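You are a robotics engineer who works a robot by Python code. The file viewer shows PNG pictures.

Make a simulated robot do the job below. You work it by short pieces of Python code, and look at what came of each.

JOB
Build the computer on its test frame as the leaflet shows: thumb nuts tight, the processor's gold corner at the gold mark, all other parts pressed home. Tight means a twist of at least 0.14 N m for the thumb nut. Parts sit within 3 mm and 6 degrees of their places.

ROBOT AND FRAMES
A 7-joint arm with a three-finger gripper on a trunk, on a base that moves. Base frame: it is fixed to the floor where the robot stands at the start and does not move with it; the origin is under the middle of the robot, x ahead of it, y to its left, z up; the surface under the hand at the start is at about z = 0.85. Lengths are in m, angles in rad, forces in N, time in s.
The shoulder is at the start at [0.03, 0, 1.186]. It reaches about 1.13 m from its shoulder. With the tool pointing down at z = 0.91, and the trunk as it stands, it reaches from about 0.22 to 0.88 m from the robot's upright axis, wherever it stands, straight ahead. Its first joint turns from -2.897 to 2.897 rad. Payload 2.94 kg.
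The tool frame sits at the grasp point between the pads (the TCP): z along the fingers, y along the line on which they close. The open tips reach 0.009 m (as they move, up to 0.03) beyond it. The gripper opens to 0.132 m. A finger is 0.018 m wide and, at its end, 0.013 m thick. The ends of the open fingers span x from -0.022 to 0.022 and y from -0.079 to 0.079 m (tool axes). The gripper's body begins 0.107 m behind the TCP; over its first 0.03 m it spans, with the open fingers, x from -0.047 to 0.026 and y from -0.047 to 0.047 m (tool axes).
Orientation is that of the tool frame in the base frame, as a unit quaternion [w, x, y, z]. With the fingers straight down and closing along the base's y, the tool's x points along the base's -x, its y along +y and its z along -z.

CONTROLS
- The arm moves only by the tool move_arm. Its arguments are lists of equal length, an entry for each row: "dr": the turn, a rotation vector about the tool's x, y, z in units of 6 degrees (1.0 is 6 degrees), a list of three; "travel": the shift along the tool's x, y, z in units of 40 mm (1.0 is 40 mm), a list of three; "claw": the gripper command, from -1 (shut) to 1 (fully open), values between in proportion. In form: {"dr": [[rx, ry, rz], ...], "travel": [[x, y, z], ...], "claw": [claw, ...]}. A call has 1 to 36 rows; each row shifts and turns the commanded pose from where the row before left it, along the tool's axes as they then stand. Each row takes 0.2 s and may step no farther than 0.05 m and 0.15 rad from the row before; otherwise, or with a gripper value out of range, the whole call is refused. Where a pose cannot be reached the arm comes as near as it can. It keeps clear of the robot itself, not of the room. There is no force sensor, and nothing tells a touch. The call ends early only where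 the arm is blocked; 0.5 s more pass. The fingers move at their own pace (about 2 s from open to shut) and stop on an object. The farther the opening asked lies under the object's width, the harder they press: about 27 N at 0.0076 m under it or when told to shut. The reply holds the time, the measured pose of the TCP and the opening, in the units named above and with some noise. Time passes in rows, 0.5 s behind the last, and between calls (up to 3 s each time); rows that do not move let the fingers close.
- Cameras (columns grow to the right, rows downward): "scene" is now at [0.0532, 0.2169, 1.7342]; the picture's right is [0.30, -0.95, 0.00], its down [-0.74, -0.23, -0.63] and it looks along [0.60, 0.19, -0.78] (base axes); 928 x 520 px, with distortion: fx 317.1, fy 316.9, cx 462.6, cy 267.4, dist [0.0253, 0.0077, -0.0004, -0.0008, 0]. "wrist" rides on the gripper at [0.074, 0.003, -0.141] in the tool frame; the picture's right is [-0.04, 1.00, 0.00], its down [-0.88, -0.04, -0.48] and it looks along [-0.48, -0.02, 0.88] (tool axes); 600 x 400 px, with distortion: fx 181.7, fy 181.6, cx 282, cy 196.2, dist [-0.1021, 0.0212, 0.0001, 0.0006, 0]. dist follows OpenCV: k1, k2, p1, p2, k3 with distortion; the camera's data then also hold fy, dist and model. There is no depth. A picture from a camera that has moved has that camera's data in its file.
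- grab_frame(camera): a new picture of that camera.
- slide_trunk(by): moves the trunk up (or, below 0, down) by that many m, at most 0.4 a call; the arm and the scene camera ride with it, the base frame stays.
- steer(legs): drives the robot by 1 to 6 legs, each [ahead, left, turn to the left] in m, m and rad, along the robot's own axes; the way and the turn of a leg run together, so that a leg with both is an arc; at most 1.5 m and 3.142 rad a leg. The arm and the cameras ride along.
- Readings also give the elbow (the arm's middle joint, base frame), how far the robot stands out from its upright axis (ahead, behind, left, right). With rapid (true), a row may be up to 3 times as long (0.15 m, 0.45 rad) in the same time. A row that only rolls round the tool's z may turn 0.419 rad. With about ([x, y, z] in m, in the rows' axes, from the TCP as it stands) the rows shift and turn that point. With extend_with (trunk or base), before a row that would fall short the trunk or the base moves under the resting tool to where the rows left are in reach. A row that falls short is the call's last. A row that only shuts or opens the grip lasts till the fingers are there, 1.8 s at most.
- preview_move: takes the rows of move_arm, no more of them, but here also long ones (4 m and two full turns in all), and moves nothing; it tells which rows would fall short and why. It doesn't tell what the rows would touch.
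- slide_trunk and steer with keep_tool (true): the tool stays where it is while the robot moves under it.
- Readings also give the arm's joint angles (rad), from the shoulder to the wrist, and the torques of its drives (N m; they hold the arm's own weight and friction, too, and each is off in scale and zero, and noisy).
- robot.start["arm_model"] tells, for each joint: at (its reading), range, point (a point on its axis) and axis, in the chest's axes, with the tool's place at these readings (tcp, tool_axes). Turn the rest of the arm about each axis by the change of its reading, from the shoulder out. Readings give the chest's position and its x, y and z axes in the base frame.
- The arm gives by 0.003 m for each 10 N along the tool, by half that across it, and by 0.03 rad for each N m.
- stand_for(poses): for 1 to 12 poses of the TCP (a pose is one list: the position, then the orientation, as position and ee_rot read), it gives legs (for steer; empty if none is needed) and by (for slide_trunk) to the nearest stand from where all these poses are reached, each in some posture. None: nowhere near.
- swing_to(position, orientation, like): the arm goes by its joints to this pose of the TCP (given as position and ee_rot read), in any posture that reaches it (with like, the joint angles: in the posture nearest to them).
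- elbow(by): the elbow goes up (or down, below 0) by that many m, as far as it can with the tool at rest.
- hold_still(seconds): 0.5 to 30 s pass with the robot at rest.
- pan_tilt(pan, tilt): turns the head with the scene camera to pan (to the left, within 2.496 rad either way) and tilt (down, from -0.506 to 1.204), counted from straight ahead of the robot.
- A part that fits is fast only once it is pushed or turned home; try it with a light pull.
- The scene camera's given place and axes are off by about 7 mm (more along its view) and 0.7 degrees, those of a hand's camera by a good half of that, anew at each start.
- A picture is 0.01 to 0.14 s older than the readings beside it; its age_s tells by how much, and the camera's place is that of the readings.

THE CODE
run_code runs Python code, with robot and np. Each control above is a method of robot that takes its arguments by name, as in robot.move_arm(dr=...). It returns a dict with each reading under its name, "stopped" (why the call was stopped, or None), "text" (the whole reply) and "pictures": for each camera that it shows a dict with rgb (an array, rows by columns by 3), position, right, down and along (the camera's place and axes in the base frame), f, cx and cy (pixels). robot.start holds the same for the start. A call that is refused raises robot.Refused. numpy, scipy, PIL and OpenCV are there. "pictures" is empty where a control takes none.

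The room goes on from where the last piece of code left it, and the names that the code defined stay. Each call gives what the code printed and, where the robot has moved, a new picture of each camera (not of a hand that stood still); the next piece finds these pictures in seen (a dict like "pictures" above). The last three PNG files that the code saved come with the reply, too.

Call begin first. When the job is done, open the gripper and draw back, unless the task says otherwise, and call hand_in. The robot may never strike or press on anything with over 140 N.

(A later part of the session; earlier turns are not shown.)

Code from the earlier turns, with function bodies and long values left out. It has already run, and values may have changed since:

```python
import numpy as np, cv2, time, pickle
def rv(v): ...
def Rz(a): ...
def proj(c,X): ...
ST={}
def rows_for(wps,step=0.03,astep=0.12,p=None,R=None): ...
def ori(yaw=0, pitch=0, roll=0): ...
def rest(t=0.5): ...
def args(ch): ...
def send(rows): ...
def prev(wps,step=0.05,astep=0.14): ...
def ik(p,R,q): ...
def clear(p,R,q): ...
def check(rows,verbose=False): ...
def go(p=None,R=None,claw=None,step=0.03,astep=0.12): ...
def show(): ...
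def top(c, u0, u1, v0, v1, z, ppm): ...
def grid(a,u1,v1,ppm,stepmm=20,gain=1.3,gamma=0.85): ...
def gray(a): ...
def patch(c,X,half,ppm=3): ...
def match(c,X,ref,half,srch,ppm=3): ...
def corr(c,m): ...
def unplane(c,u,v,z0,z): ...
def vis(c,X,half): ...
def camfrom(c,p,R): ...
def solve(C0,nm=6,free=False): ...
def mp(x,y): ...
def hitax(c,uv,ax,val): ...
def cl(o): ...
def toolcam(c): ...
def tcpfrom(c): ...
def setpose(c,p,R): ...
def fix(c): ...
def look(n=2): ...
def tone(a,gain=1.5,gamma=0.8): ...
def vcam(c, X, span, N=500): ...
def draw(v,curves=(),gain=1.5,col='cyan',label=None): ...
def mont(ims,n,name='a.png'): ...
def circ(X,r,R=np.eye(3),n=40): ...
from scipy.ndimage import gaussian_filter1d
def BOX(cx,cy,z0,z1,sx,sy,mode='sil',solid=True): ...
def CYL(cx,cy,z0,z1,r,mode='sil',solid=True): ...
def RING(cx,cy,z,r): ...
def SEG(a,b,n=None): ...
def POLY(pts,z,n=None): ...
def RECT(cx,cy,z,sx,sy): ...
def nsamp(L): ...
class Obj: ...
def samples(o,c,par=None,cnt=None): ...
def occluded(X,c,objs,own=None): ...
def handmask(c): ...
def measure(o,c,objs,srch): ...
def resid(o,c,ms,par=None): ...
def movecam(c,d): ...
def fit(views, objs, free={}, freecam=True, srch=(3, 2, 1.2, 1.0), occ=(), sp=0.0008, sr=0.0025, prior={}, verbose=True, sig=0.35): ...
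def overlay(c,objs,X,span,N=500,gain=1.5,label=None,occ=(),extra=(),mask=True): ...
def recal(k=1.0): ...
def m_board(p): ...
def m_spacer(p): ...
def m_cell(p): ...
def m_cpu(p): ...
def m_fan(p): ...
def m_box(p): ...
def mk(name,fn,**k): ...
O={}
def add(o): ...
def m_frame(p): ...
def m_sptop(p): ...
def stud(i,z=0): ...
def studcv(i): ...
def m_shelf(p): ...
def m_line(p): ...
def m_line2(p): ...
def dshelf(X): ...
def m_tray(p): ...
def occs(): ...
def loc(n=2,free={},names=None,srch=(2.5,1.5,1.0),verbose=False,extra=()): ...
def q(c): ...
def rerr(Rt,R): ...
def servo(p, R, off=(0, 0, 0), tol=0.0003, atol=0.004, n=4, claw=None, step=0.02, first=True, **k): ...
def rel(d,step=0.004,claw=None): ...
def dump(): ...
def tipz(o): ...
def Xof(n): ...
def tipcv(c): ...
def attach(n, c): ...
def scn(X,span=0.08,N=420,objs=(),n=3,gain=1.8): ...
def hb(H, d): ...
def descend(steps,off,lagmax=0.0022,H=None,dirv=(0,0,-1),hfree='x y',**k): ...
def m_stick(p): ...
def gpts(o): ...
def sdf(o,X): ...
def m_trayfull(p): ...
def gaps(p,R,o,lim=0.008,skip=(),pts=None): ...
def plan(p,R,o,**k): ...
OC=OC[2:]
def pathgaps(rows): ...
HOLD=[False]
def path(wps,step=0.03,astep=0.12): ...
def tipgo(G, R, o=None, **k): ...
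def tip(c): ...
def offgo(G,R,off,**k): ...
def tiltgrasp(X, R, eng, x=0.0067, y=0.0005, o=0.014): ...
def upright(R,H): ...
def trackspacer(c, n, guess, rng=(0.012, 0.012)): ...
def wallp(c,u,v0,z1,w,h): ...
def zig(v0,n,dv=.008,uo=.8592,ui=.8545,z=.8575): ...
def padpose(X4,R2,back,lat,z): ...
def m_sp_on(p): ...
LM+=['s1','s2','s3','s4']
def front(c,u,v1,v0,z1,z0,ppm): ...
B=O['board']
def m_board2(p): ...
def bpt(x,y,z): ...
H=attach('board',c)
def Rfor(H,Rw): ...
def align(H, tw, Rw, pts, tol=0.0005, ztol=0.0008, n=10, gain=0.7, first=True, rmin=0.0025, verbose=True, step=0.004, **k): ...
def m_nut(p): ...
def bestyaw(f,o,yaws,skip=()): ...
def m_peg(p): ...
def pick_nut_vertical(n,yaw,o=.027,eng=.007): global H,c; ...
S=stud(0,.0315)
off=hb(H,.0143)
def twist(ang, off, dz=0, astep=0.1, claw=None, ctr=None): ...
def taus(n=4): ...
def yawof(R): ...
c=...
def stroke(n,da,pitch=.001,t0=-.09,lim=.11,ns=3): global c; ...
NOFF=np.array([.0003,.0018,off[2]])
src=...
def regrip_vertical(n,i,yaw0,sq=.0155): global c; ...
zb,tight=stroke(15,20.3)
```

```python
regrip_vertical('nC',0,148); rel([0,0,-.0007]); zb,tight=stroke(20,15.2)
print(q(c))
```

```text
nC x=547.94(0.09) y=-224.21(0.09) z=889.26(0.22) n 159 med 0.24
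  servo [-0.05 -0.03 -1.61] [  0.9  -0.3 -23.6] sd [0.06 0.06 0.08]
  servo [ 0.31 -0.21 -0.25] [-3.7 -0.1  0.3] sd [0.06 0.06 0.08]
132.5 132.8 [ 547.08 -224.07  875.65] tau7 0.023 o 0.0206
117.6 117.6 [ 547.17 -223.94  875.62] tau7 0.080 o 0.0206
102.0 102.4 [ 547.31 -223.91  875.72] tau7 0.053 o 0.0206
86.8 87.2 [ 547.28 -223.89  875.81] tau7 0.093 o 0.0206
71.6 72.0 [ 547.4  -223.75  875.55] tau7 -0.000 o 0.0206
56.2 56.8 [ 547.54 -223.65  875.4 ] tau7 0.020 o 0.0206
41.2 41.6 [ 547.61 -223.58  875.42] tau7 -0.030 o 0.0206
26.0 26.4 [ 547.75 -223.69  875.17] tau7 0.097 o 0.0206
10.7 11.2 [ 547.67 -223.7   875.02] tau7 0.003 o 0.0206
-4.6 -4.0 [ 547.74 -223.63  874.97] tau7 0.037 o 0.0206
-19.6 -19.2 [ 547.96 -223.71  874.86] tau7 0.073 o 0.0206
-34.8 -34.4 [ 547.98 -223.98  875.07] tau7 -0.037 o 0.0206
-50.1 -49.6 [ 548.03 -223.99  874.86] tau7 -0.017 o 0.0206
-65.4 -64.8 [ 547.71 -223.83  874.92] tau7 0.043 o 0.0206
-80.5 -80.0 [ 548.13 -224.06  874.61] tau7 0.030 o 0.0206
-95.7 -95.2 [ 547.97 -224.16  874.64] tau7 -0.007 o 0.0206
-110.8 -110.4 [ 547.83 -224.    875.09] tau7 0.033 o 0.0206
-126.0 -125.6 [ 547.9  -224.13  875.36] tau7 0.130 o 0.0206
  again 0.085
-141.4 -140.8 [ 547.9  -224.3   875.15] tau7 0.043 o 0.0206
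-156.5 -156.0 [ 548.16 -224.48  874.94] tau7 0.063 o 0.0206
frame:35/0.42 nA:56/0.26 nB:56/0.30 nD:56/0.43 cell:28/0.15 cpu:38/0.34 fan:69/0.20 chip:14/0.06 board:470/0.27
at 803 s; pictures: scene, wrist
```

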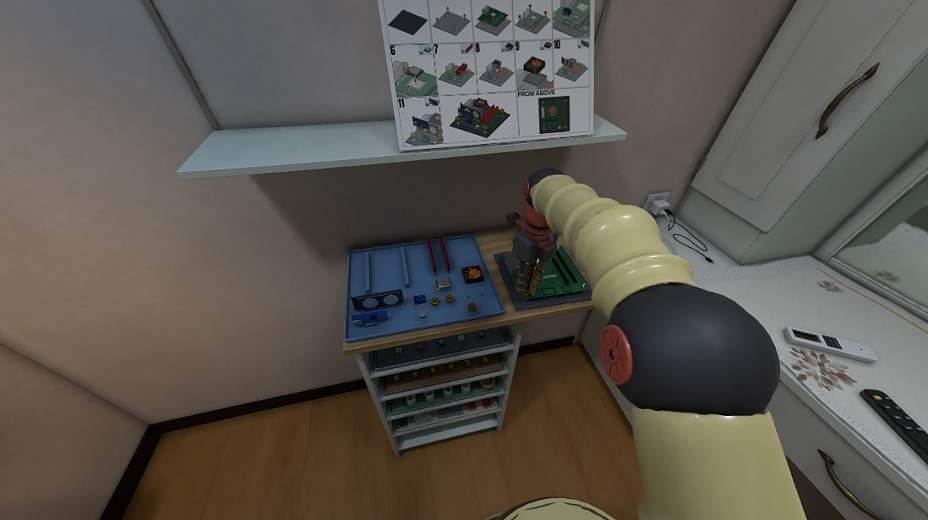

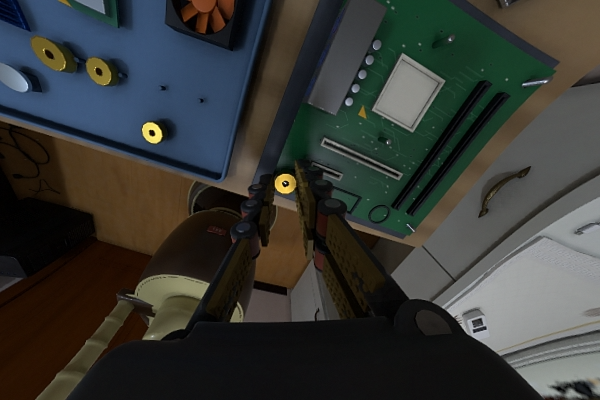

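```python
src=r'''
def polar(c,X,N=12):
    th=np.arange(240)*2*np.pi/240; rr=np.arange(.008,.0135,.0001)
    P=X+np.stack([np.outer(np.cos(th),rr),np.outer(np.sin(th),rr),np.zeros((240,len(rr)))],-1)
    uv=proj(c,P.reshape(-1,3)).reshape(240,len(rr),2).astype(np.float32); a=cv2.remap(np.asarray(c['rgb'],np.float32),uv[...,0],uv[...,1],cv2.INTER_CUBIC)
    g=np.linalg.norm(gaussian_filter1d(a,2.5,axis=1,order=1),axis=2); r=rr[g.argmax(1)]*1000; w=np.minimum(g.max(1),3)
    r=r-gaussian_filter1d(r,8,mode='wrap'); w=w*(abs(r)<.5)
    return {n:(np.sum(w*r*np.exp(1j*n*th))*2/w.sum()) for n in(8,10,12,14,16,18,20)}
'''
open('lib23.py','a').write(src); exec(src)
N=O['nC']; c=loc(4); z=polar(c,np.array([*Xof('nC')[:2],.8887])); print({k:(round(abs(v),3),round(np.degrees(np.angle(v))/k,1)) for k,v in z.items()})
rel([0,0,.0015]); go(claw=cl(.028)); HOLD[0]=False; V=[]
for k in range(4):
    V.append(loc(2)); twist(76,NOFF,astep=.14)
V.append(loc(2))
fit(V,[O[n] for n in LM],{'board':'x y z rz','frame':'x y rz'},srch=(2,1.2,1),occ=OC+[O['hs'],N],sp=.0006,sr=.002)
fit(V,[N],{'nC':'x y z'},freecam=False,srch=(2,1.2,1),occ=[B])
for c in V: z=polar(c,Xof('nC')); print({k:(round(abs(v),3),round(np.degrees(np.angle(v))/k,1)) for k,v in z.items() if k in(12,14,16)})
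mont([tone(top(c,.5325,.5625,-.239,-.209,N.par['z'],10),1.2) for c in V],5)
```

```text
{8: (np.float64(0.027), np.float64(-3.8)), 10: (np.float64(0.018), np.float64(-5.4)), 12: (np.float64(0.125), np.float64(5.4)), 14: (np.float64(0.012), np.float64(-1.5)), 16: (np.float64(0.012), np.float64(4.2)), 18: (np.float64(0.013), np.float64(-5.9)), 20: (np.float64(0.025), np.float64(4.7))}
frame x=627.83(0.13) y=-307.67(0.14) rz=-0.81(0.06)d n 94 med 0.10
board x=627.34(0.11) y=-307.44(0.08) z=875.30(0.10) rz=-0.70(0.03)d n 2071 med 0.19
nC x=547.15(0.09) y=-224.38(0.08) z=888.42(0.19) n 195 med 0.24
{12: (np.float64(0.121), np.float64(4.5)), 14: (np.float64(0.019), np.float64(8.6)), 16: (np.float64(0.009), np.float64(6.0))}
{12: (np.float64(0.127), np.float64(4.9)), 14: (np.float64(0.034), np.float64(-7.6)), 16: (np.float64(0.07), np.float64(9.5))}
{12: (np.float64(0.121), np.float64(6.1)), 14: (np.float64(0.015), np.float64(6.9)), 16: (np.float64(0.025), np.float64(-7.8))}
{12: (np.float64(0.044), np.float64(0.4)), 14: (np.float64(0.051), np.float64(-9.6)), 16: (np.float64(0.04), np.float64(-9.8))}
{12: (np.float64(0.125), np.float64(5.4)), 14: (np.float64(0.043), np.float64(-8.1)), 16: (np.float64(0.024), np.float64(-8.0))}
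at 814 s; pictures: scene, wrist, a.png
```

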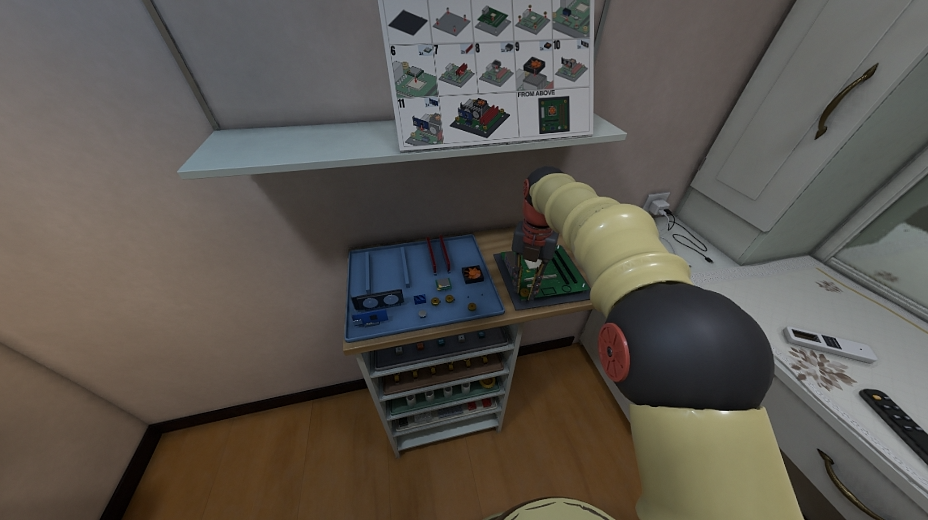

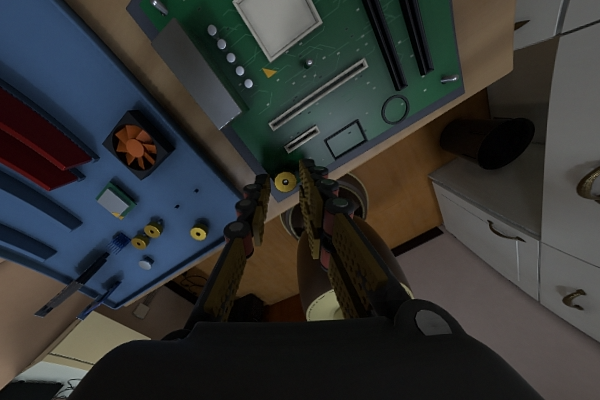

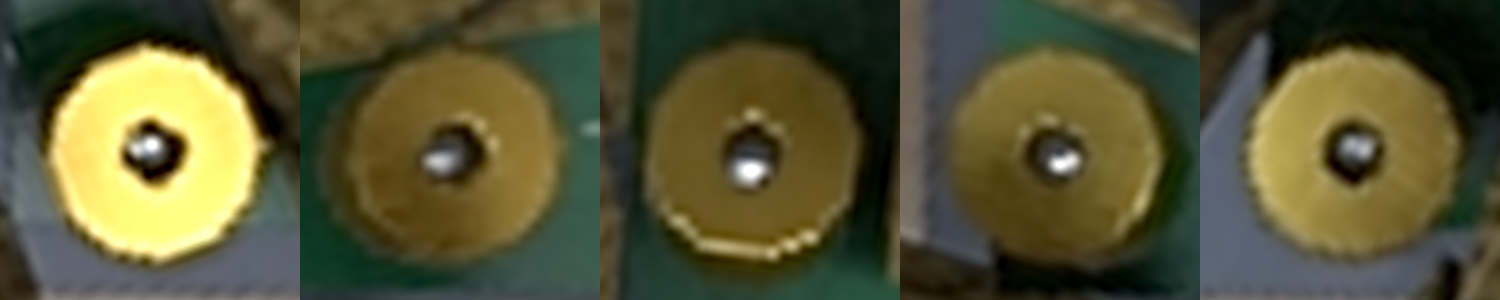

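```python
src=r'''
def phase(c,X):
    v=polar(c,X)[12]; return np.degrees(np.angle(v))/12,abs(v)
def stroke(n,da,pitch=.0008,t0=-.09,lim=.11,ns=3,name=None,off=None):
    global c
    off=NOFF if off is None else off; ph0=None
    for k in range(n):
        twist(-da,off,dz=-pitch*da/360); t1=ST['tau'][6]; T=taus(ns); c=loc(2); x=c['p']+c['R']@off; y=yawof(c['R']); s=''
        if name:
            ph,am=phase(c,Xof(name)); s='inhand phase %.1f (%.2f)'%((ph-y)%30,am)
        print(round(y,1),np.round(x*1000,2),'tau7 %.3f first %.2f'%(T[6]-t0,t1-t0),'o',ST['open'],s)
        if abs(T[6]-t0)>lim:
            T=taus(8); print('  again %.3f'%(T[6]-t0))
            if abs(T[6]-t0)>lim: return x[2],True
    return x[2],False
'''
open('lib23.py','a').write(src); exec(src)
S=stud(0,0); S[2]=.8752
c=servo(S,ori(148),off=NOFF,tol=.0006,n=3,first=False); print('free tau7',taus(10)[6])
go(claw=cl(.014)); HOLD[0]=True; rel([0,0,-.0005])
zb,tight=stroke(16,19,name='nC')
```

```text
servo [ 0.71 -0.48 -1.58] [-1.8  3.6  7.3] sd [0.05 0.06 0.08]
  servo [-0.17 -0.25  0.08] [-1.8  1.6  6.8] sd [0.05 0.05 0.08]
free tau7 -0.048
128.7 [ 546.91 -224.44  875.05] tau7 0.050 first 0.10 o 0.0203 inhand phase 18.4 (0.13)
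109.9 [ 547.14 -224.61  874.62] tau7 0.037 first 0.02 o 0.0203 inhand phase 6.6 (0.13)
90.5 [ 546.34 -225.06  874.34] tau7 0.127 first 0.15 o 0.0203 inhand phase 23.4 (0.16)
  again 0.027
71.5 [ 546.19 -224.66  874.14] tau7 0.040 first -0.05 o 0.0203 inhand phase 22.1 (0.11)
52.9 [ 546.06 -224.22  874.31] tau7 0.137 first 0.13 o 0.0203 inhand phase 22.6 (0.11)
  again 0.081
33.7 [ 546.2  -223.76  873.99] tau7 0.130 first 0.22 o 0.0203 inhand phase 22.5 (0.13)
  again 0.114
at 844 s; pictures: scene, wrist
```

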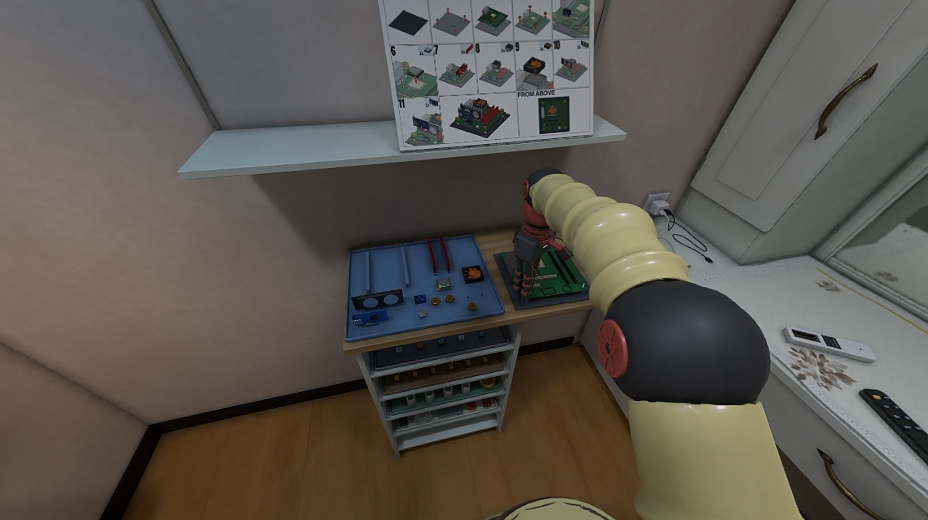

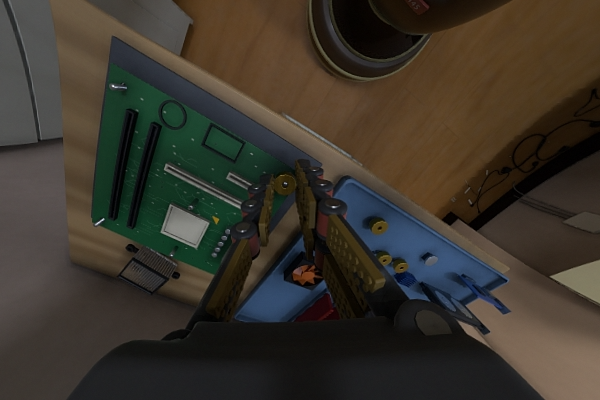

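```python
ims=[]
for k in range(5):
    if k: twist(-7.5,NOFF)
    T=[ST['tau'][6]]
    for i in range(11): rest(.5); T.append(ST['tau'][6])
    c=loc(4,free={'board':'x y rz','frame':'x y rz'}); y=yawof(c['R']); X=stud(0,0); X[2]=.8884; N.par.update(x=X[0],y=X[1]); ph,am=phase(c,X)
    print(round(y,1),round(yawof(rv(-ST['ba'])@ST['cR']),1),np.round((c['p']+c['R']@NOFF)*1000,2),'tau7',np.round(np.mean(T)+.07,3),np.round(np.array(T[:5])+.07,2),'phase %.1f inhand %.1f (%.2f)'%(ph%30,(ph-y)%30,am),'frame',np.round(Xof('frame')[:2]*1000,1),round(np.degrees(O['frame'].par['rz']),2),'board',round(np.degrees(B.par['rz']),2))
    ims.append(tone(top(c,X[0]-.015,X[0]+.015+1e-7,X[1]-.015,X[1]+.015+1e-7,X[2],10),1.8))
    if np.mean(T)+.07>.22: break
mont(ims,5)
```

```text
33.7 33.6 [ 546.29 -223.83  873.98] tau7 0.094 [0.02 0.12 0.09 0.03 0.15] phase 26.8 inhand 23.1 (0.18) frame [ 627.8 -307.6] -0.88 board -0.83
25.9 26.1 [ 546.22 -223.61  873.68] tau7 0.071 [0.13 0.12 0.02 0.14 0.02] phase 17.0 inhand 21.1 (0.11) frame [ 627.8 -307.8] -1.13 board -0.89
18.6 18.6 [ 546.35 -223.26  873.65] tau7 0.064 [0.17 0.16 0.14 0.08 0.1 ] phase 11.1 inhand 22.5 (0.14) frame [ 627.8 -307.6] -1.09 board -0.94
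10.9 11.1 [ 546.03 -223.64  873.82] tau7 0.042 [0.07 0.05 0.06 0.02 0.07] phase 5.7 inhand 24.8 (0.09) frame [ 627.8 -307.9] -0.92 board -0.94
3.7 3.6 [ 547.32 -223.87  873.86] tau7 0.003 [ 0.18  0.06 -0.04  0.01 -0.07] phase 8.2 inhand 4.5 (0.03) frame [ 627.5 -307.8] -0.91 board -0.94
at 875 s; pictures: scene, wrist, a.png
```

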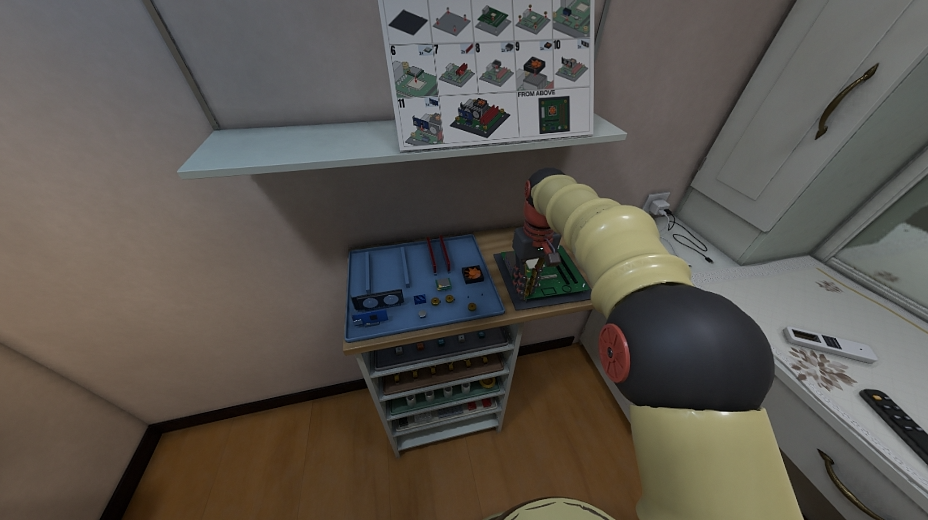

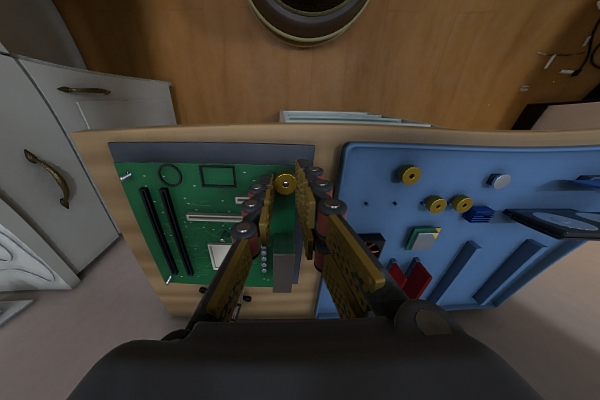

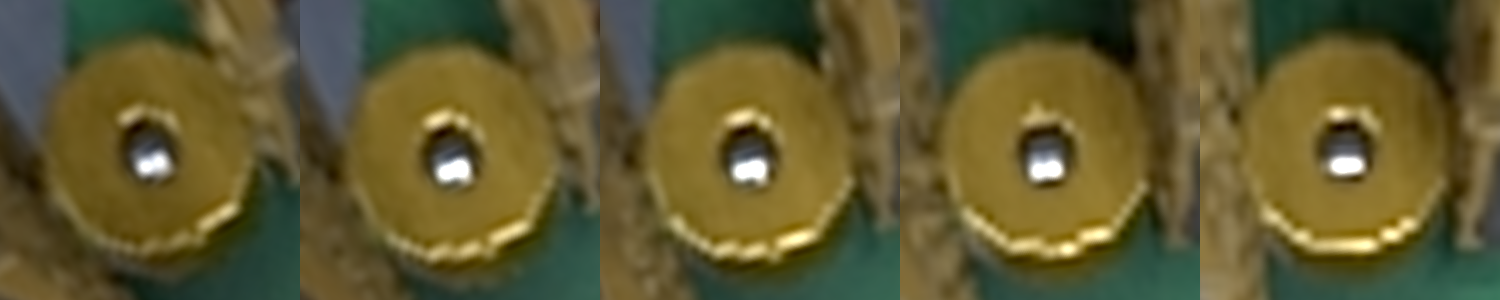

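```python
c,ok=descend([.0015]*4,NOFF,dirv=(0,0,1),lagmax=.003)
rel([0,0,-.002]); go(claw=cl(.03)); HOLD[0]=False; rel([0,0,.03],step=.006); go(claw=1)
V=[]
for p,o in [([0.53,-0.215,0.92],(0,30)),([0.52,-0.215,0.915],(0,50)),([0.55,-0.16,0.925],(-60,40))]:
    go(p,ori(*o)); rest(); V.append(loc(4)); show()
fit(V,[N],{'nC':'x y z'},freecam=False,srch=(2,1.2,1),occ=[B])
X=Xof('nC'); mont([draw(vcam(v,X-[0,0,.012],.05,500),gain=2.2,extra_=None) if 0 else overlay(v,[N],X-[0,0,.012],.05,500,gain=2.2,extra=[circ([X[0],X[1],.8753],.007)]) for v in V],3)
```

```text
[ 547.33 -223.87  873.86] lag 1.50 dtau [-2.8 -1.2 -1.3] o 0.0202 
[ 547.31 -223.86  873.87] lag 2.99 dtau [-3.1 -2.8 -1.2] o 0.0202 
[ 546.78 -224.1   874.55] lag 3.81 dtau [-3.3 -4.1 -2.4] o 0.0202 
p [ 0.5288 -0.2172  0.9236] err mm [-1.2 -2.2  3.6] rot [ 0.001 -0.005  0.013] open 0.1318 q [ 0.22 -0.81  1.39  1.33  0.19  0.72 -0.35] clr 0.214
p [ 0.5172 -0.2177  0.9185] err mm [-2.8 -2.7  3.5] rot [ 0.005 -0.008  0.017] open 0.1318 q [ 0.28 -1.13  1.54  1.57  0.69  0.38 -0.85] clr 0.271
Traceback (most recent call last):
  File "code96", line 6, in <module>
    go(p,ori(*o)); rest(); V.append(loc(4)); show()
    ~~^^^^^^^^^^^
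RuntimeError: wrist joints [ 0.1683 -0.8241  1.2118  1.7478  0.3123  0.162  -0.341 ] at row 0
at 885 s; pictures: scene, wrist
```

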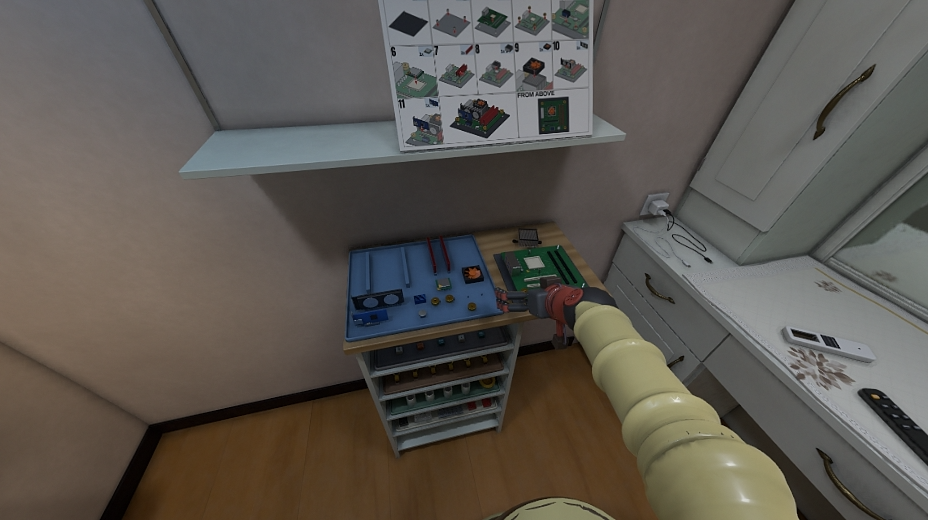

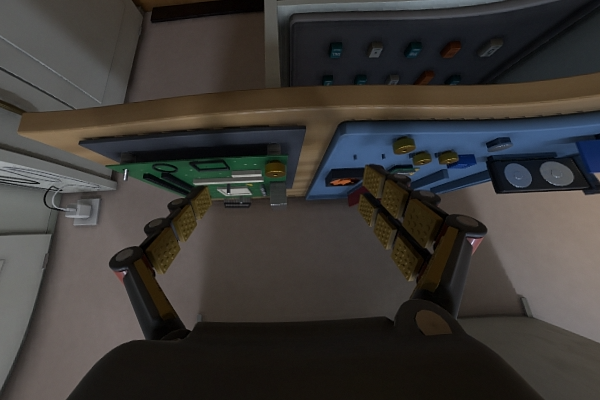

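```python
X=stud(0,0); N.par.update(x=X[0],y=X[1],z=.8885)
fit(V,[N],{'nC':'z'},freecam=False,srch=(2,1.2,1),occ=[B]); X=Xof('nC')
mont([overlay(v,[N],X-[0,0,.012],.05,450,gain=2.5,extra=[circ([X[0],X[1],.8753],.007)]) for v in V]+[overlay(V[1],[O['nD']],Xof('nD')-[0,0,.012],.05,450,gain=2.5,extra=[circ([*Xof('nD')[:2],.8528],.007)])]+[draw(vcam(v,X-[0,0,.012],.05,450),gain=3) for v in V]+[draw(vcam(V[1],Xof('nD')-[0,0,.012],.05,450),gain=2.5)],3)
```

```text
nC z=888.52(0.12) n 88 med 0.20
at 885 s; pictures: a.png
```

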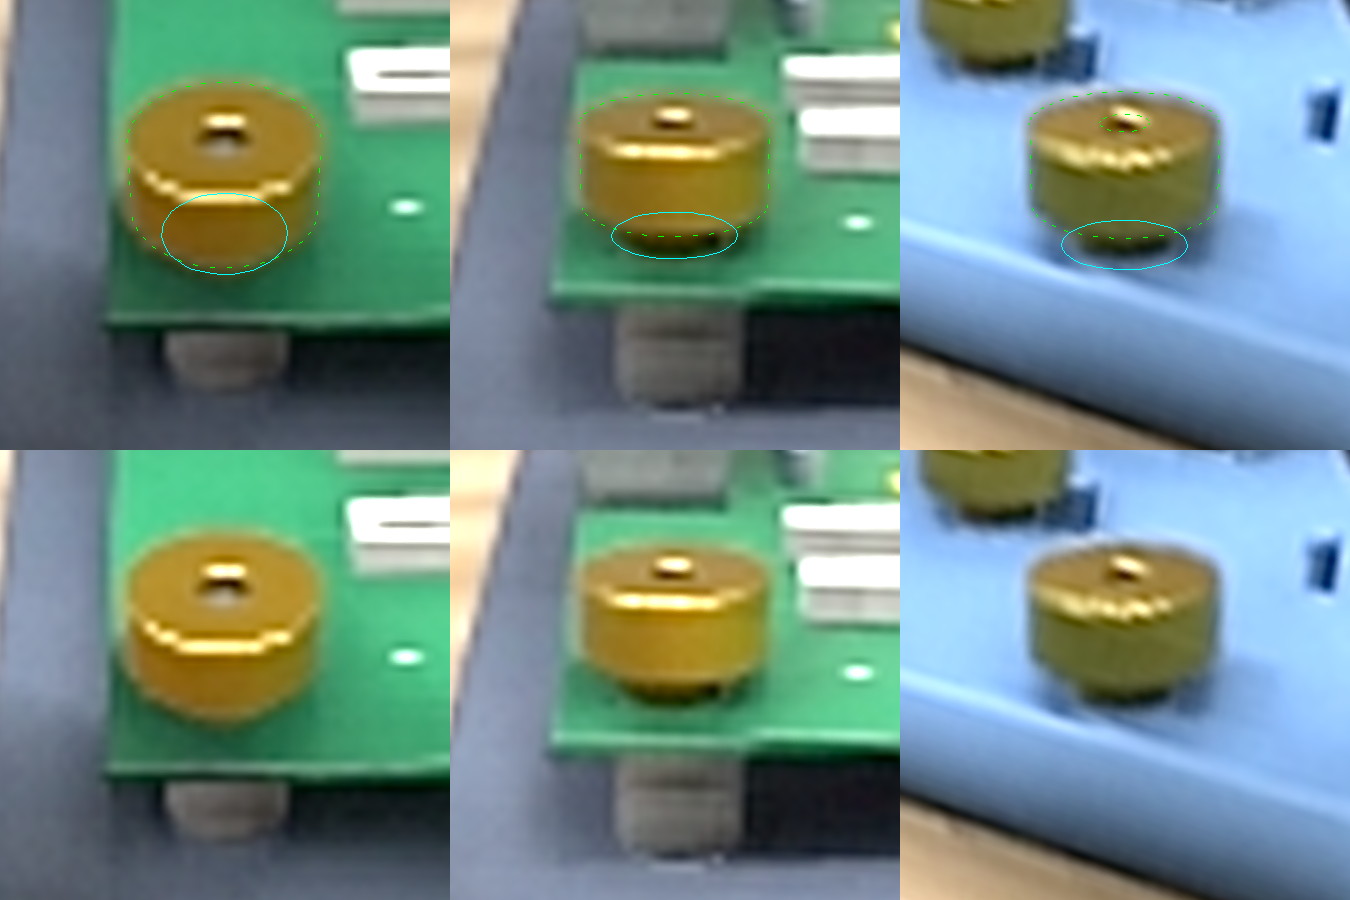

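```python
import os, inspect
os.chdir('/workdir/runs/start0')
print(sorted(os.listdir('.'))[:200])
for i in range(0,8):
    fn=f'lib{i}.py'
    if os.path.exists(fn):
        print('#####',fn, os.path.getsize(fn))
```

```text
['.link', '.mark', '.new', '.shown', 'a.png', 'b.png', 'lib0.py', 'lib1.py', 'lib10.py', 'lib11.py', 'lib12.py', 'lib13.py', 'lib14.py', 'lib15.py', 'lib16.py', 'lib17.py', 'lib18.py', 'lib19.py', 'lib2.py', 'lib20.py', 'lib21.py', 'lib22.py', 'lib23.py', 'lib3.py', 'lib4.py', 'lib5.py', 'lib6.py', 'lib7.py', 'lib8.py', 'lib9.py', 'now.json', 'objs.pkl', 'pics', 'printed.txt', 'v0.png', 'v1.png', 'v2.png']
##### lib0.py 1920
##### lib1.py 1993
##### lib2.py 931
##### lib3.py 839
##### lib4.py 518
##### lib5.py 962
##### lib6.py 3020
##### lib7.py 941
at 885 s; pictures: none, as the robot has not moved
```

```python
show()
go(ST['cp']+[0.0,0,.035],step=.02)
go([.545,-.222,.945],ori(0,15))
show()
print(O['frame'],'\n',O['board'],'\n',O['nC'])
c=loc(3,free={'board':'x y rz','frame':'x y rz'},verbose=True); print(q(c), c['p'],ST['p'])
mont([overlay(c,[O['frame'],O['board'],O['nC']],stud(0,.025),.07,N=500), scn([.63,-.3,.87],.3,N=500)],2)
```

```text
p [ 0.5172 -0.2177  0.9185] err mm [-2.8 -2.7  3.5] rot [ 0.005 -0.008  0.017] open 0.1318 q [ 0.28 -1.13  1.54  1.57  0.69  0.38 -0.85] clr 0.271
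p [ 0.5446 -0.2239  0.948 ] err mm [-0.4 -1.9  3. ] rot [ 0.002 -0.005  0.017] open 0.1318 q [ 0.2  -0.43  1.08  1.27  0.08  0.96 -0.26] clr 0.144
frame x=627.53 y=-307.81 z=856.60 rx=0.00d ry=0.00d rz=-0.91d s=224.00 t=3.00 d=82.00 h=31.50 r=2.40 
 board x=627.08 y=-307.68 z=875.30 rx=0.00d ry=0.00d rz=-0.94d s=189.97 t=2.00 d=82.03 rh=3.00 iox=22.06 ioy=83.59 ioh=33.83 iosx=67.45 iosy=22.34 skx=30.15 sky=14.01 skh=4.80 sks=46.54 ax=-33.75 ay=20.06 slh=6.13 slw=7.19 al=90.95 bx=-57.82 by=48.55 bl=34.04 r1y=-45.07 r2y=-68.16 rx_=0.19 rah=5.53 rl=135.99 rw=7.26 cx=-81.81 cy=15.03 ch=2.43 csx=22.90 csy=34.83 ex=-81.80 ey=-35.02 eh=1.32 er=12.56 pd=41.06 ph=14.41 pr=2.39 tx=-0.87 ty=45.46 ts=9.45 nuts=1000.00 
 nC x=546.84 y=-224.52 z=888.52 rx=0.00d ry=0.00d rz=0.00d h=9.30 r=10.30 rh=2.72 on=1000.00
frame x=628.17(1.92) y=-308.11(0.25) rz=-0.75(0.18)d n 27 med 0.13
board x=627.21(0.28) y=-308.01(0.19) rz=-0.74(0.08)d n 552 med 0.16
frame:27/0.13 nA:52/0.30 nB:36/0.27 nD:56/0.14 cell:37/0.14 fan:96/0.13 chip:49/0.10 ram1:6/0.04 ram2:47/0.14 board:552/0.16 [ 0.5435 -0.2242  0.9479] [ 0.5446 -0.2239  0.948 ]
at 887 s; pictures: scene, wrist, a.png
```

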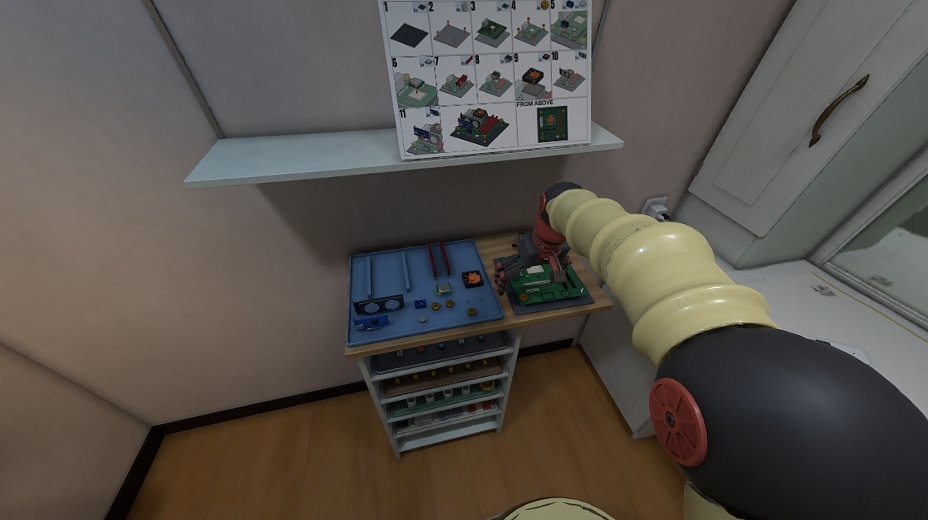

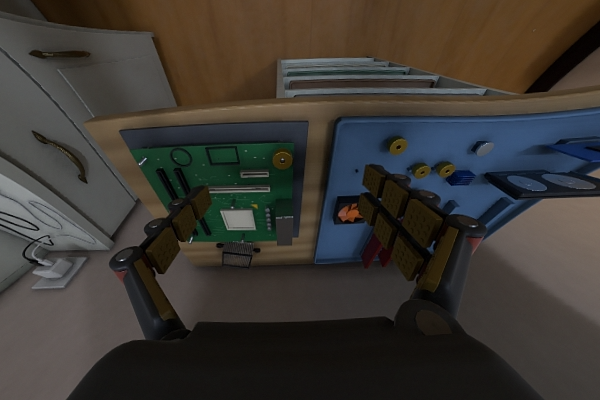

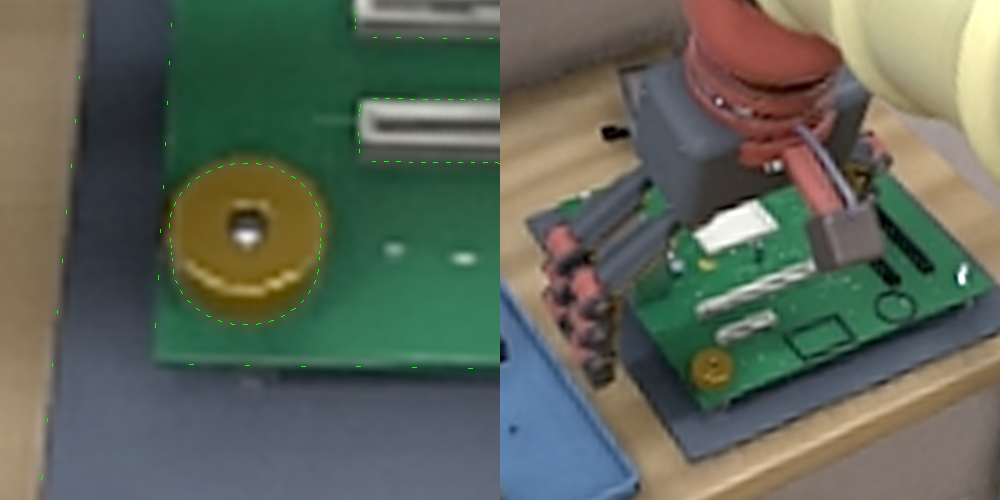

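```python
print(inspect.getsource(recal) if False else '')
O['frame'].par.update(x=.6276,rz=np.radians(-.8))
S=stud(0,0); S[2]=.8755
print(ST['bp'],ST['ba'])
ST['bp']=ST['cp']-c['p']; ST['ba']=rerr(ST['cR'],c['R'])
go(claw=cl(.03))
offgo(S+[0,0,.035],ori(0),NOFF)
V=[]
for y in (0,50,100,148):
    offgo(S+[0,0,.03],ori(y),NOFF,astep=.14)
    V.append(loc(2))
fit(V,[O['board'],O['frame'],N],{'nC':'x y z','board':'x y rz','frame':'x y rz'},srch=(2,1.2,1),sp=.0007,sr=.0025)
show()
mont([overlay(v,[O['board'],N],Xof('nC'),.05,N=400) for v in V],4)
```

```text
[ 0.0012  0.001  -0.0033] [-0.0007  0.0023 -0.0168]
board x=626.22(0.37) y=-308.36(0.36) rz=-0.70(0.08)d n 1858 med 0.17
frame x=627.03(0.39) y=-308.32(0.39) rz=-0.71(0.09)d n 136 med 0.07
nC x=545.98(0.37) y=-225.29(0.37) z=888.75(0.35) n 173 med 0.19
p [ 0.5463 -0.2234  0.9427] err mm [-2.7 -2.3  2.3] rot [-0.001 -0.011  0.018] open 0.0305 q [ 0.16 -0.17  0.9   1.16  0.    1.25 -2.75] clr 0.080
at 896 s; pictures: scene, wrist, a.png
```

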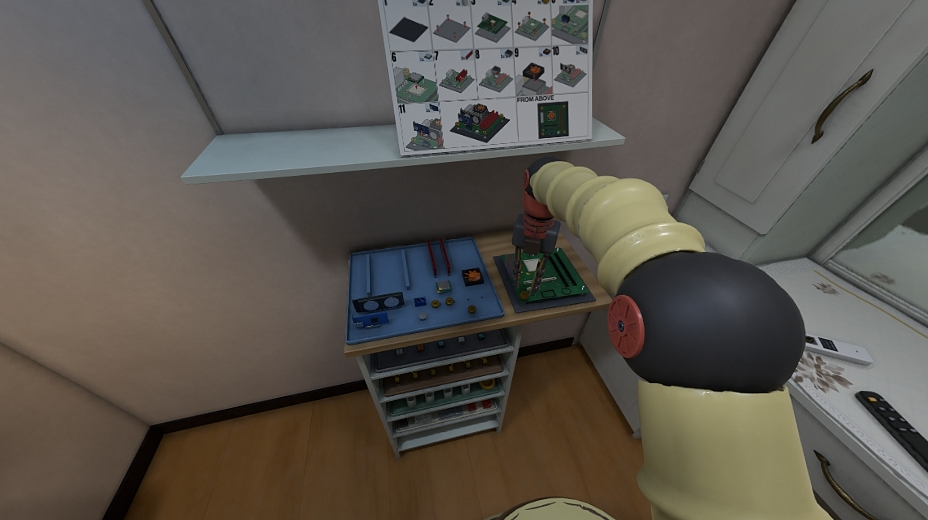

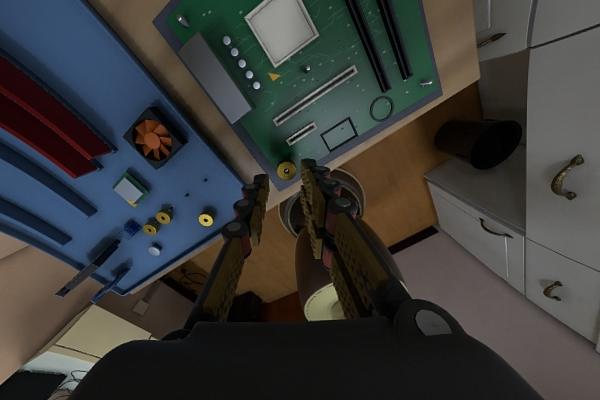

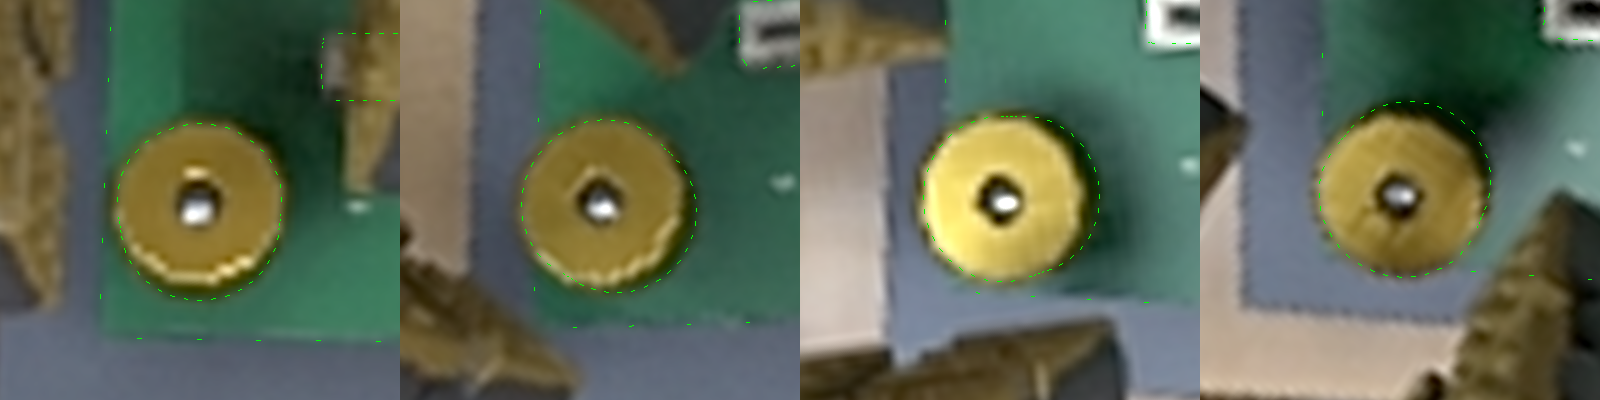

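```python
fit(V,[O[k] for k in LM]+[N],{'nC':'x y z','board':'x y rz','frame':'x y rz'},srch=(2,1.2,1),sp=.0007,sr=.0025,occ=OC)
print(stud(0,0))
S=Xof('nC').copy(); S[2]=.8757
c=servo(S+[0,0,.016],ori(148),off=NOFF,tol=.0008,n=2,step=.01)
SKIP={'nC'}
c=servo(S,ori(148),off=NOFF,tol=.0006,n=3,step=.004)
T0=taus(8); print(T0)
go(claw=cl(.012)); HOLD[0]=True; rest(.5); show(); c=loc(2); print((c['p']+c['R']@NOFF)*1000); T1=taus(8); print(T1)
```

```text
frame x=627.45(0.17) y=-308.04(0.12) rz=-0.67(0.07)d n 136 med 0.07
board x=626.65(0.15) y=-308.10(0.10) rz=-0.66(0.04)d n 1861 med 0.18
nC x=546.39(0.15) y=-225.08(0.15) z=888.92(0.33) n 173 med 0.18
[ 0.5464 -0.2251  0.8566]
  servo [ 1.4  -1.48 -0.16] [2.7 2.9 0.3] sd [0.07 0.06 0.09]
  servo [-0.57 -0.18  0.47] [2.5 2.8 0.6] sd [0.06 0.07 0.09]
  servo [-1.18 -1.12 -1.26] [-2.2 -1.   0.4] sd [0.06 0.05 0.08]
  servo [ 0.22 -0.    0.03] [-2.2 -1.2  0.4] sd [0.06 0.05 0.08]
[  0.53   -21.8513 -23.3462 -14.0337   0.1862  -0.1175  -0.0662]
p [ 0.5459 -0.2255  0.9133] err mm [-2.5 -1.5  3.6] rot [-0.    -0.004  0.015] open 0.0201 q [ 0.17 -0.16  0.92  1.17  0.    1.21 -2.76] clr 0.080
[ 545.9294 -225.3213  875.1874]
[ -0.4513 -22.3788 -24.1238 -14.7387   0.5813  -0.07    -0.0675]
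at 908 s; pictures: scene, wrist
```

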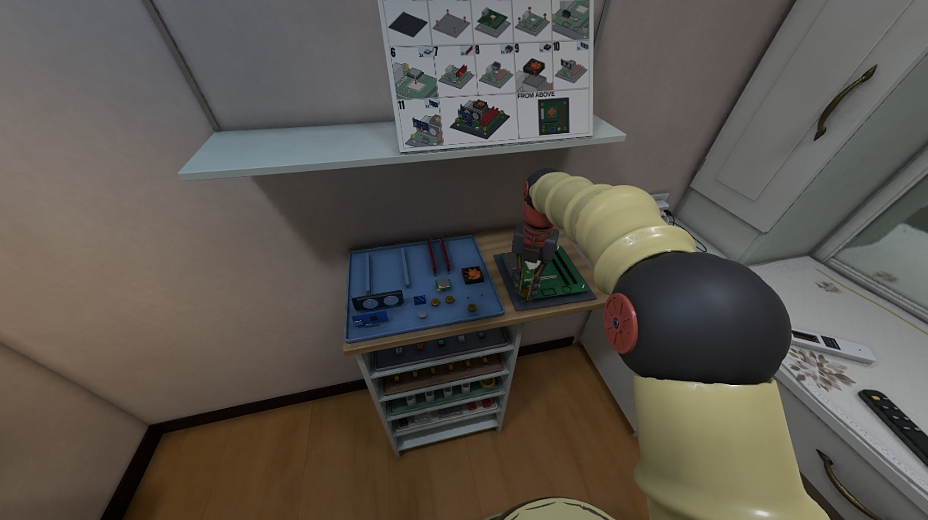

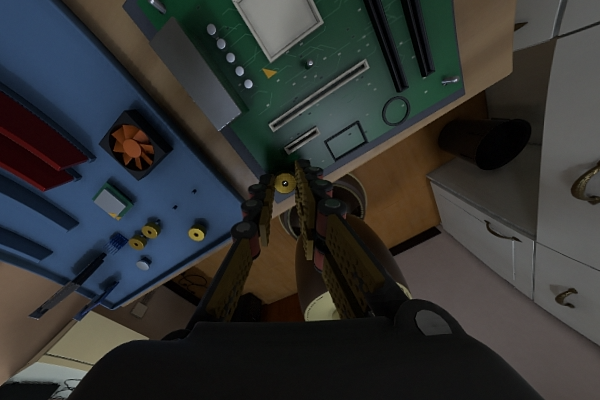

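```python
src='''
def locb(n=2,free={},**k):
    names=[a for a in LM if a!='frame']; b0=dict(B.par)
    c=loc(n,free=dict(board='x y rz',**free),names=names,**k)
    for a in('x','y','rz'): O['frame'].par[a]+=B.par[a]-b0[a]
    return c
def bstr(): return 'B %.1f %.1f %.2f'%(B.par['x']*1000,B.par['y']*1000,np.degrees(B.par['rz']))
def stroke(n,da,pitch=.0005,t0=-.07,lim=.13,ns=4,name=None,off=None):
    global c
    off=NOFF if off is None else off
    for k in range(n):
        twist(-da,off,dz=-pitch*da/360); t1=ST['tau'][6]; T=taus(ns); c=locb(2); x=c['p']+c['R']@off; y=yawof(c['R']); s=''
        if name:
            ph,am=phase(c,Xof(name)); s='inhand phase %.1f (%.2f)'%((ph-y)%30,am)
        print(round(y,1),np.round(x*1000,2),'tau7 %.3f first %.2f'%(T[6]-t0,t1-t0),'o',ST['open'],s,bstr())
        if abs(T[6]-t0)>lim:
            T=taus(8); print('  again %.3f'%(T[6]-t0))
            if abs(T[6]-t0)>lim: return x[2],True
    return x[2],False
'''
open('lib24.py','w').write(src); exec(src)
print(stroke(15,20,name='nC'))
```

```text
128.1 [ 546.69 -225.35  875.4 ] tau7 0.113 first 0.23 o 0.0201 inhand phase 29.2 (0.14) B 626.9 -308.2 -0.52
108.0 [ 546.15 -226.32  875.07] tau7 0.095 first 0.07 o 0.0201 inhand phase 20.0 (0.14) B 626.6 -308.1 -0.69
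88.0 [ 545.4  -226.92  875.2 ] tau7 0.105 first 0.16 o 0.0201 inhand phase 23.5 (0.10) B 626.7 -308.1 -0.63
68.0 [ 544.54 -226.9   874.99] tau7 0.148 first 0.25 o 0.021 inhand phase 25.9 (0.05) B 626.4 -308.5 -0.69
  again 0.081
48.0 [ 543.93 -226.14  875.02] tau7 0.133 first 0.21 o 0.021 inhand phase 26.5 (0.16) B 626.5 -308.1 -0.66
  again 0.100
28.1 [ 546.41 -224.88  874.63] tau7 0.093 first 0.11 o 0.0205 inhand phase 14.2 (0.07) B 626.9 -308.1 -0.69
8.2 [ 545.31 -224.33  874.86] tau7 0.043 first 0.03 o 0.0205 inhand phase 7.2 (0.06) B 627.1 -308.4 -0.67
-11.9 [ 546.46 -225.21  874.81] tau7 0.050 first 0.07 o 0.0205 inhand phase 11.2 (0.04) B 626.7 -308.8 -0.41
-32.1 [ 546.15 -225.41  875.28] tau7 0.068 first 0.11 o 0.0205 inhand phase 8.7 (0.07) B 626.7 -309.2 -0.39
-52.2 [ 546.49 -225.09  875.03] tau7 0.005 first 0.10 o 0.0206 inhand phase 0.5 (0.05) B 626.3 -308.8 -0.48
-71.9 [ 546.15 -225.61  874.88] tau7 0.062 first 0.00 o 0.0206 inhand phase 16.4 (0.17) B 626.1 -308.3 -0.52
-91.9 [ 546.61 -224.99  875.08] tau7 0.063 first -0.02 o 0.0206 inhand phase 29.7 (0.08) B 626.0 -308.2 -0.57
-111.8 [ 545.71 -226.61  875.32] tau7 0.068 first 0.01 o 0.0206 inhand phase 22.7 (0.05) B 626.5 -308.8 -0.23
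-131.9 [ 545.97 -226.19  875.05] tau7 0.073 first 0.04 o 0.0206 inhand phase 9.2 (0.06) B 626.5 -308.9 -0.23
-152.2 [ 546.37 -226.56  874.88] tau7 0.008 first -0.14 o 0.0206 inhand phase 27.5 (0.11) B 626.5 -308.8 -0.19
(np.float64(0.8748777756226381), False)
at 955 s; pictures: scene, wrist
```

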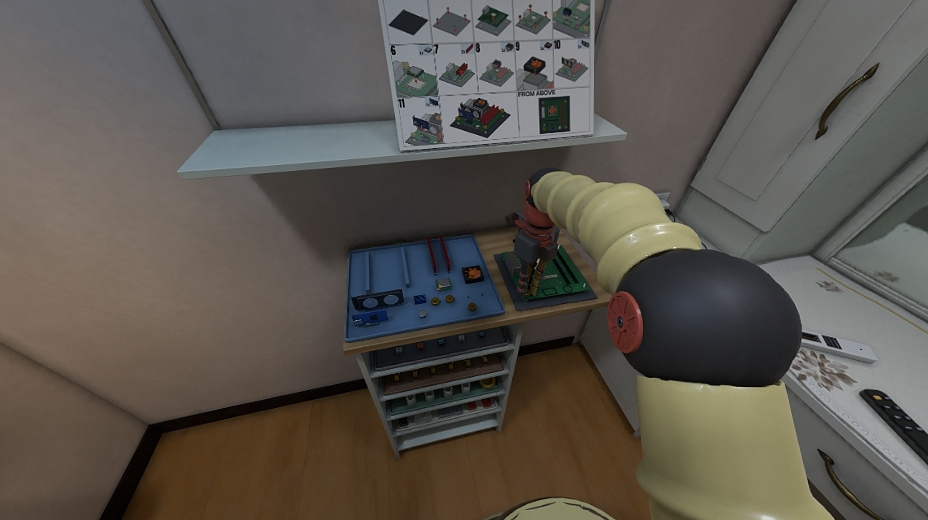

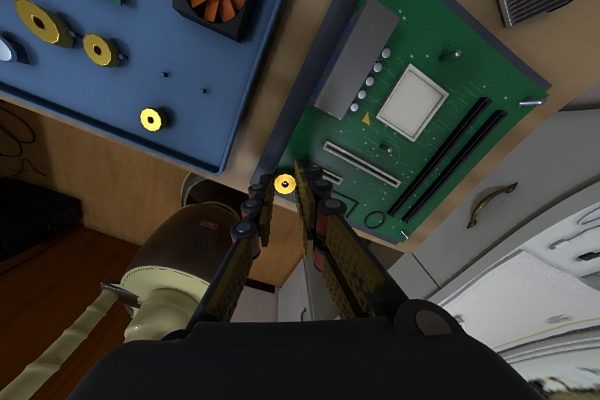

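```python
rel([0,0,.001]); go(claw=cl(.03)); HOLD[0]=False
S=Xof('nC').copy(); S[2]=.8755
rel([0,0,.03],step=.01); SKIP=set()
V2=[]
for y in (-100,-50,0,50,100,148):
    offgo(S+[0,0,.03],ori(y),NOFF,astep=.14)
    V2.append(locb(3))
for VV in (V,V2[2:],V2):
    fit(VV,[O[k] for k in LM]+[N],{'nC':'x y z','board':'x y rz','frame':'x y rz'},srch=(2,1.2,1),sp=.0007,sr=.0025,occ=OC)
    print([tuple(np.round(phase(v,Xof('nC')),2)) for v in VV])
mont([draw(vcam(v,Xof('nC'),.035,300)) for v in V2],6)
```

```text
frame x=627.45(0.17) y=-308.04(0.12) rz=-0.67(0.07)d n 136 med 0.07
board x=626.65(0.15) y=-308.10(0.10) rz=-0.66(0.04)d n 1861 med 0.18
nC x=546.40(0.15) y=-225.08(0.15) z=888.92(0.33) n 173 med 0.18
[(np.float64(10.27), np.float64(0.16)), (np.float64(9.22), np.float64(0.12)), (np.float64(10.23), np.float64(0.12)), (np.float64(11.2), np.float64(0.08))]
frame x=626.95(0.17) y=-308.81(0.12) rz=-0.28(0.07)d n 133 med 0.08
board x=626.17(0.15) y=-309.04(0.10) rz=-0.27(0.04)d n 1854 med 0.18
nC x=545.34(0.15) y=-226.51(0.15) z=888.99(0.33) n 171 med 0.18
[(np.float64(-4.47), np.float64(0.17)), (np.float64(-5.41), np.float64(0.1)), (np.float64(-4.66), np.float64(0.12)), (np.float64(-4.25), np.float64(0.12))]
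frame x=626.92(0.14) y=-308.72(0.11) rz=-0.29(0.06)d n 179 med 0.08
board x=626.21(0.11) y=-308.93(0.08) rz=-0.28(0.03)d n 2374 med 0.17
nC x=545.39(0.11) y=-226.38(0.12) z=888.96(0.25) n 252 med 0.23
[(np.float64(-3.79), np.float64(0.12)), (np.float64(-0.95), np.float64(0.06)), (np.float64(-4.31), np.float64(0.18)), (np.float64(-5.64), np.float64(0.1)), (np.float64(-4.57), np.float64(0.12)), (np.float64(-4.3), np.float64(0.12))]
at 968 s; pictures: scene, wrist, a.png
```

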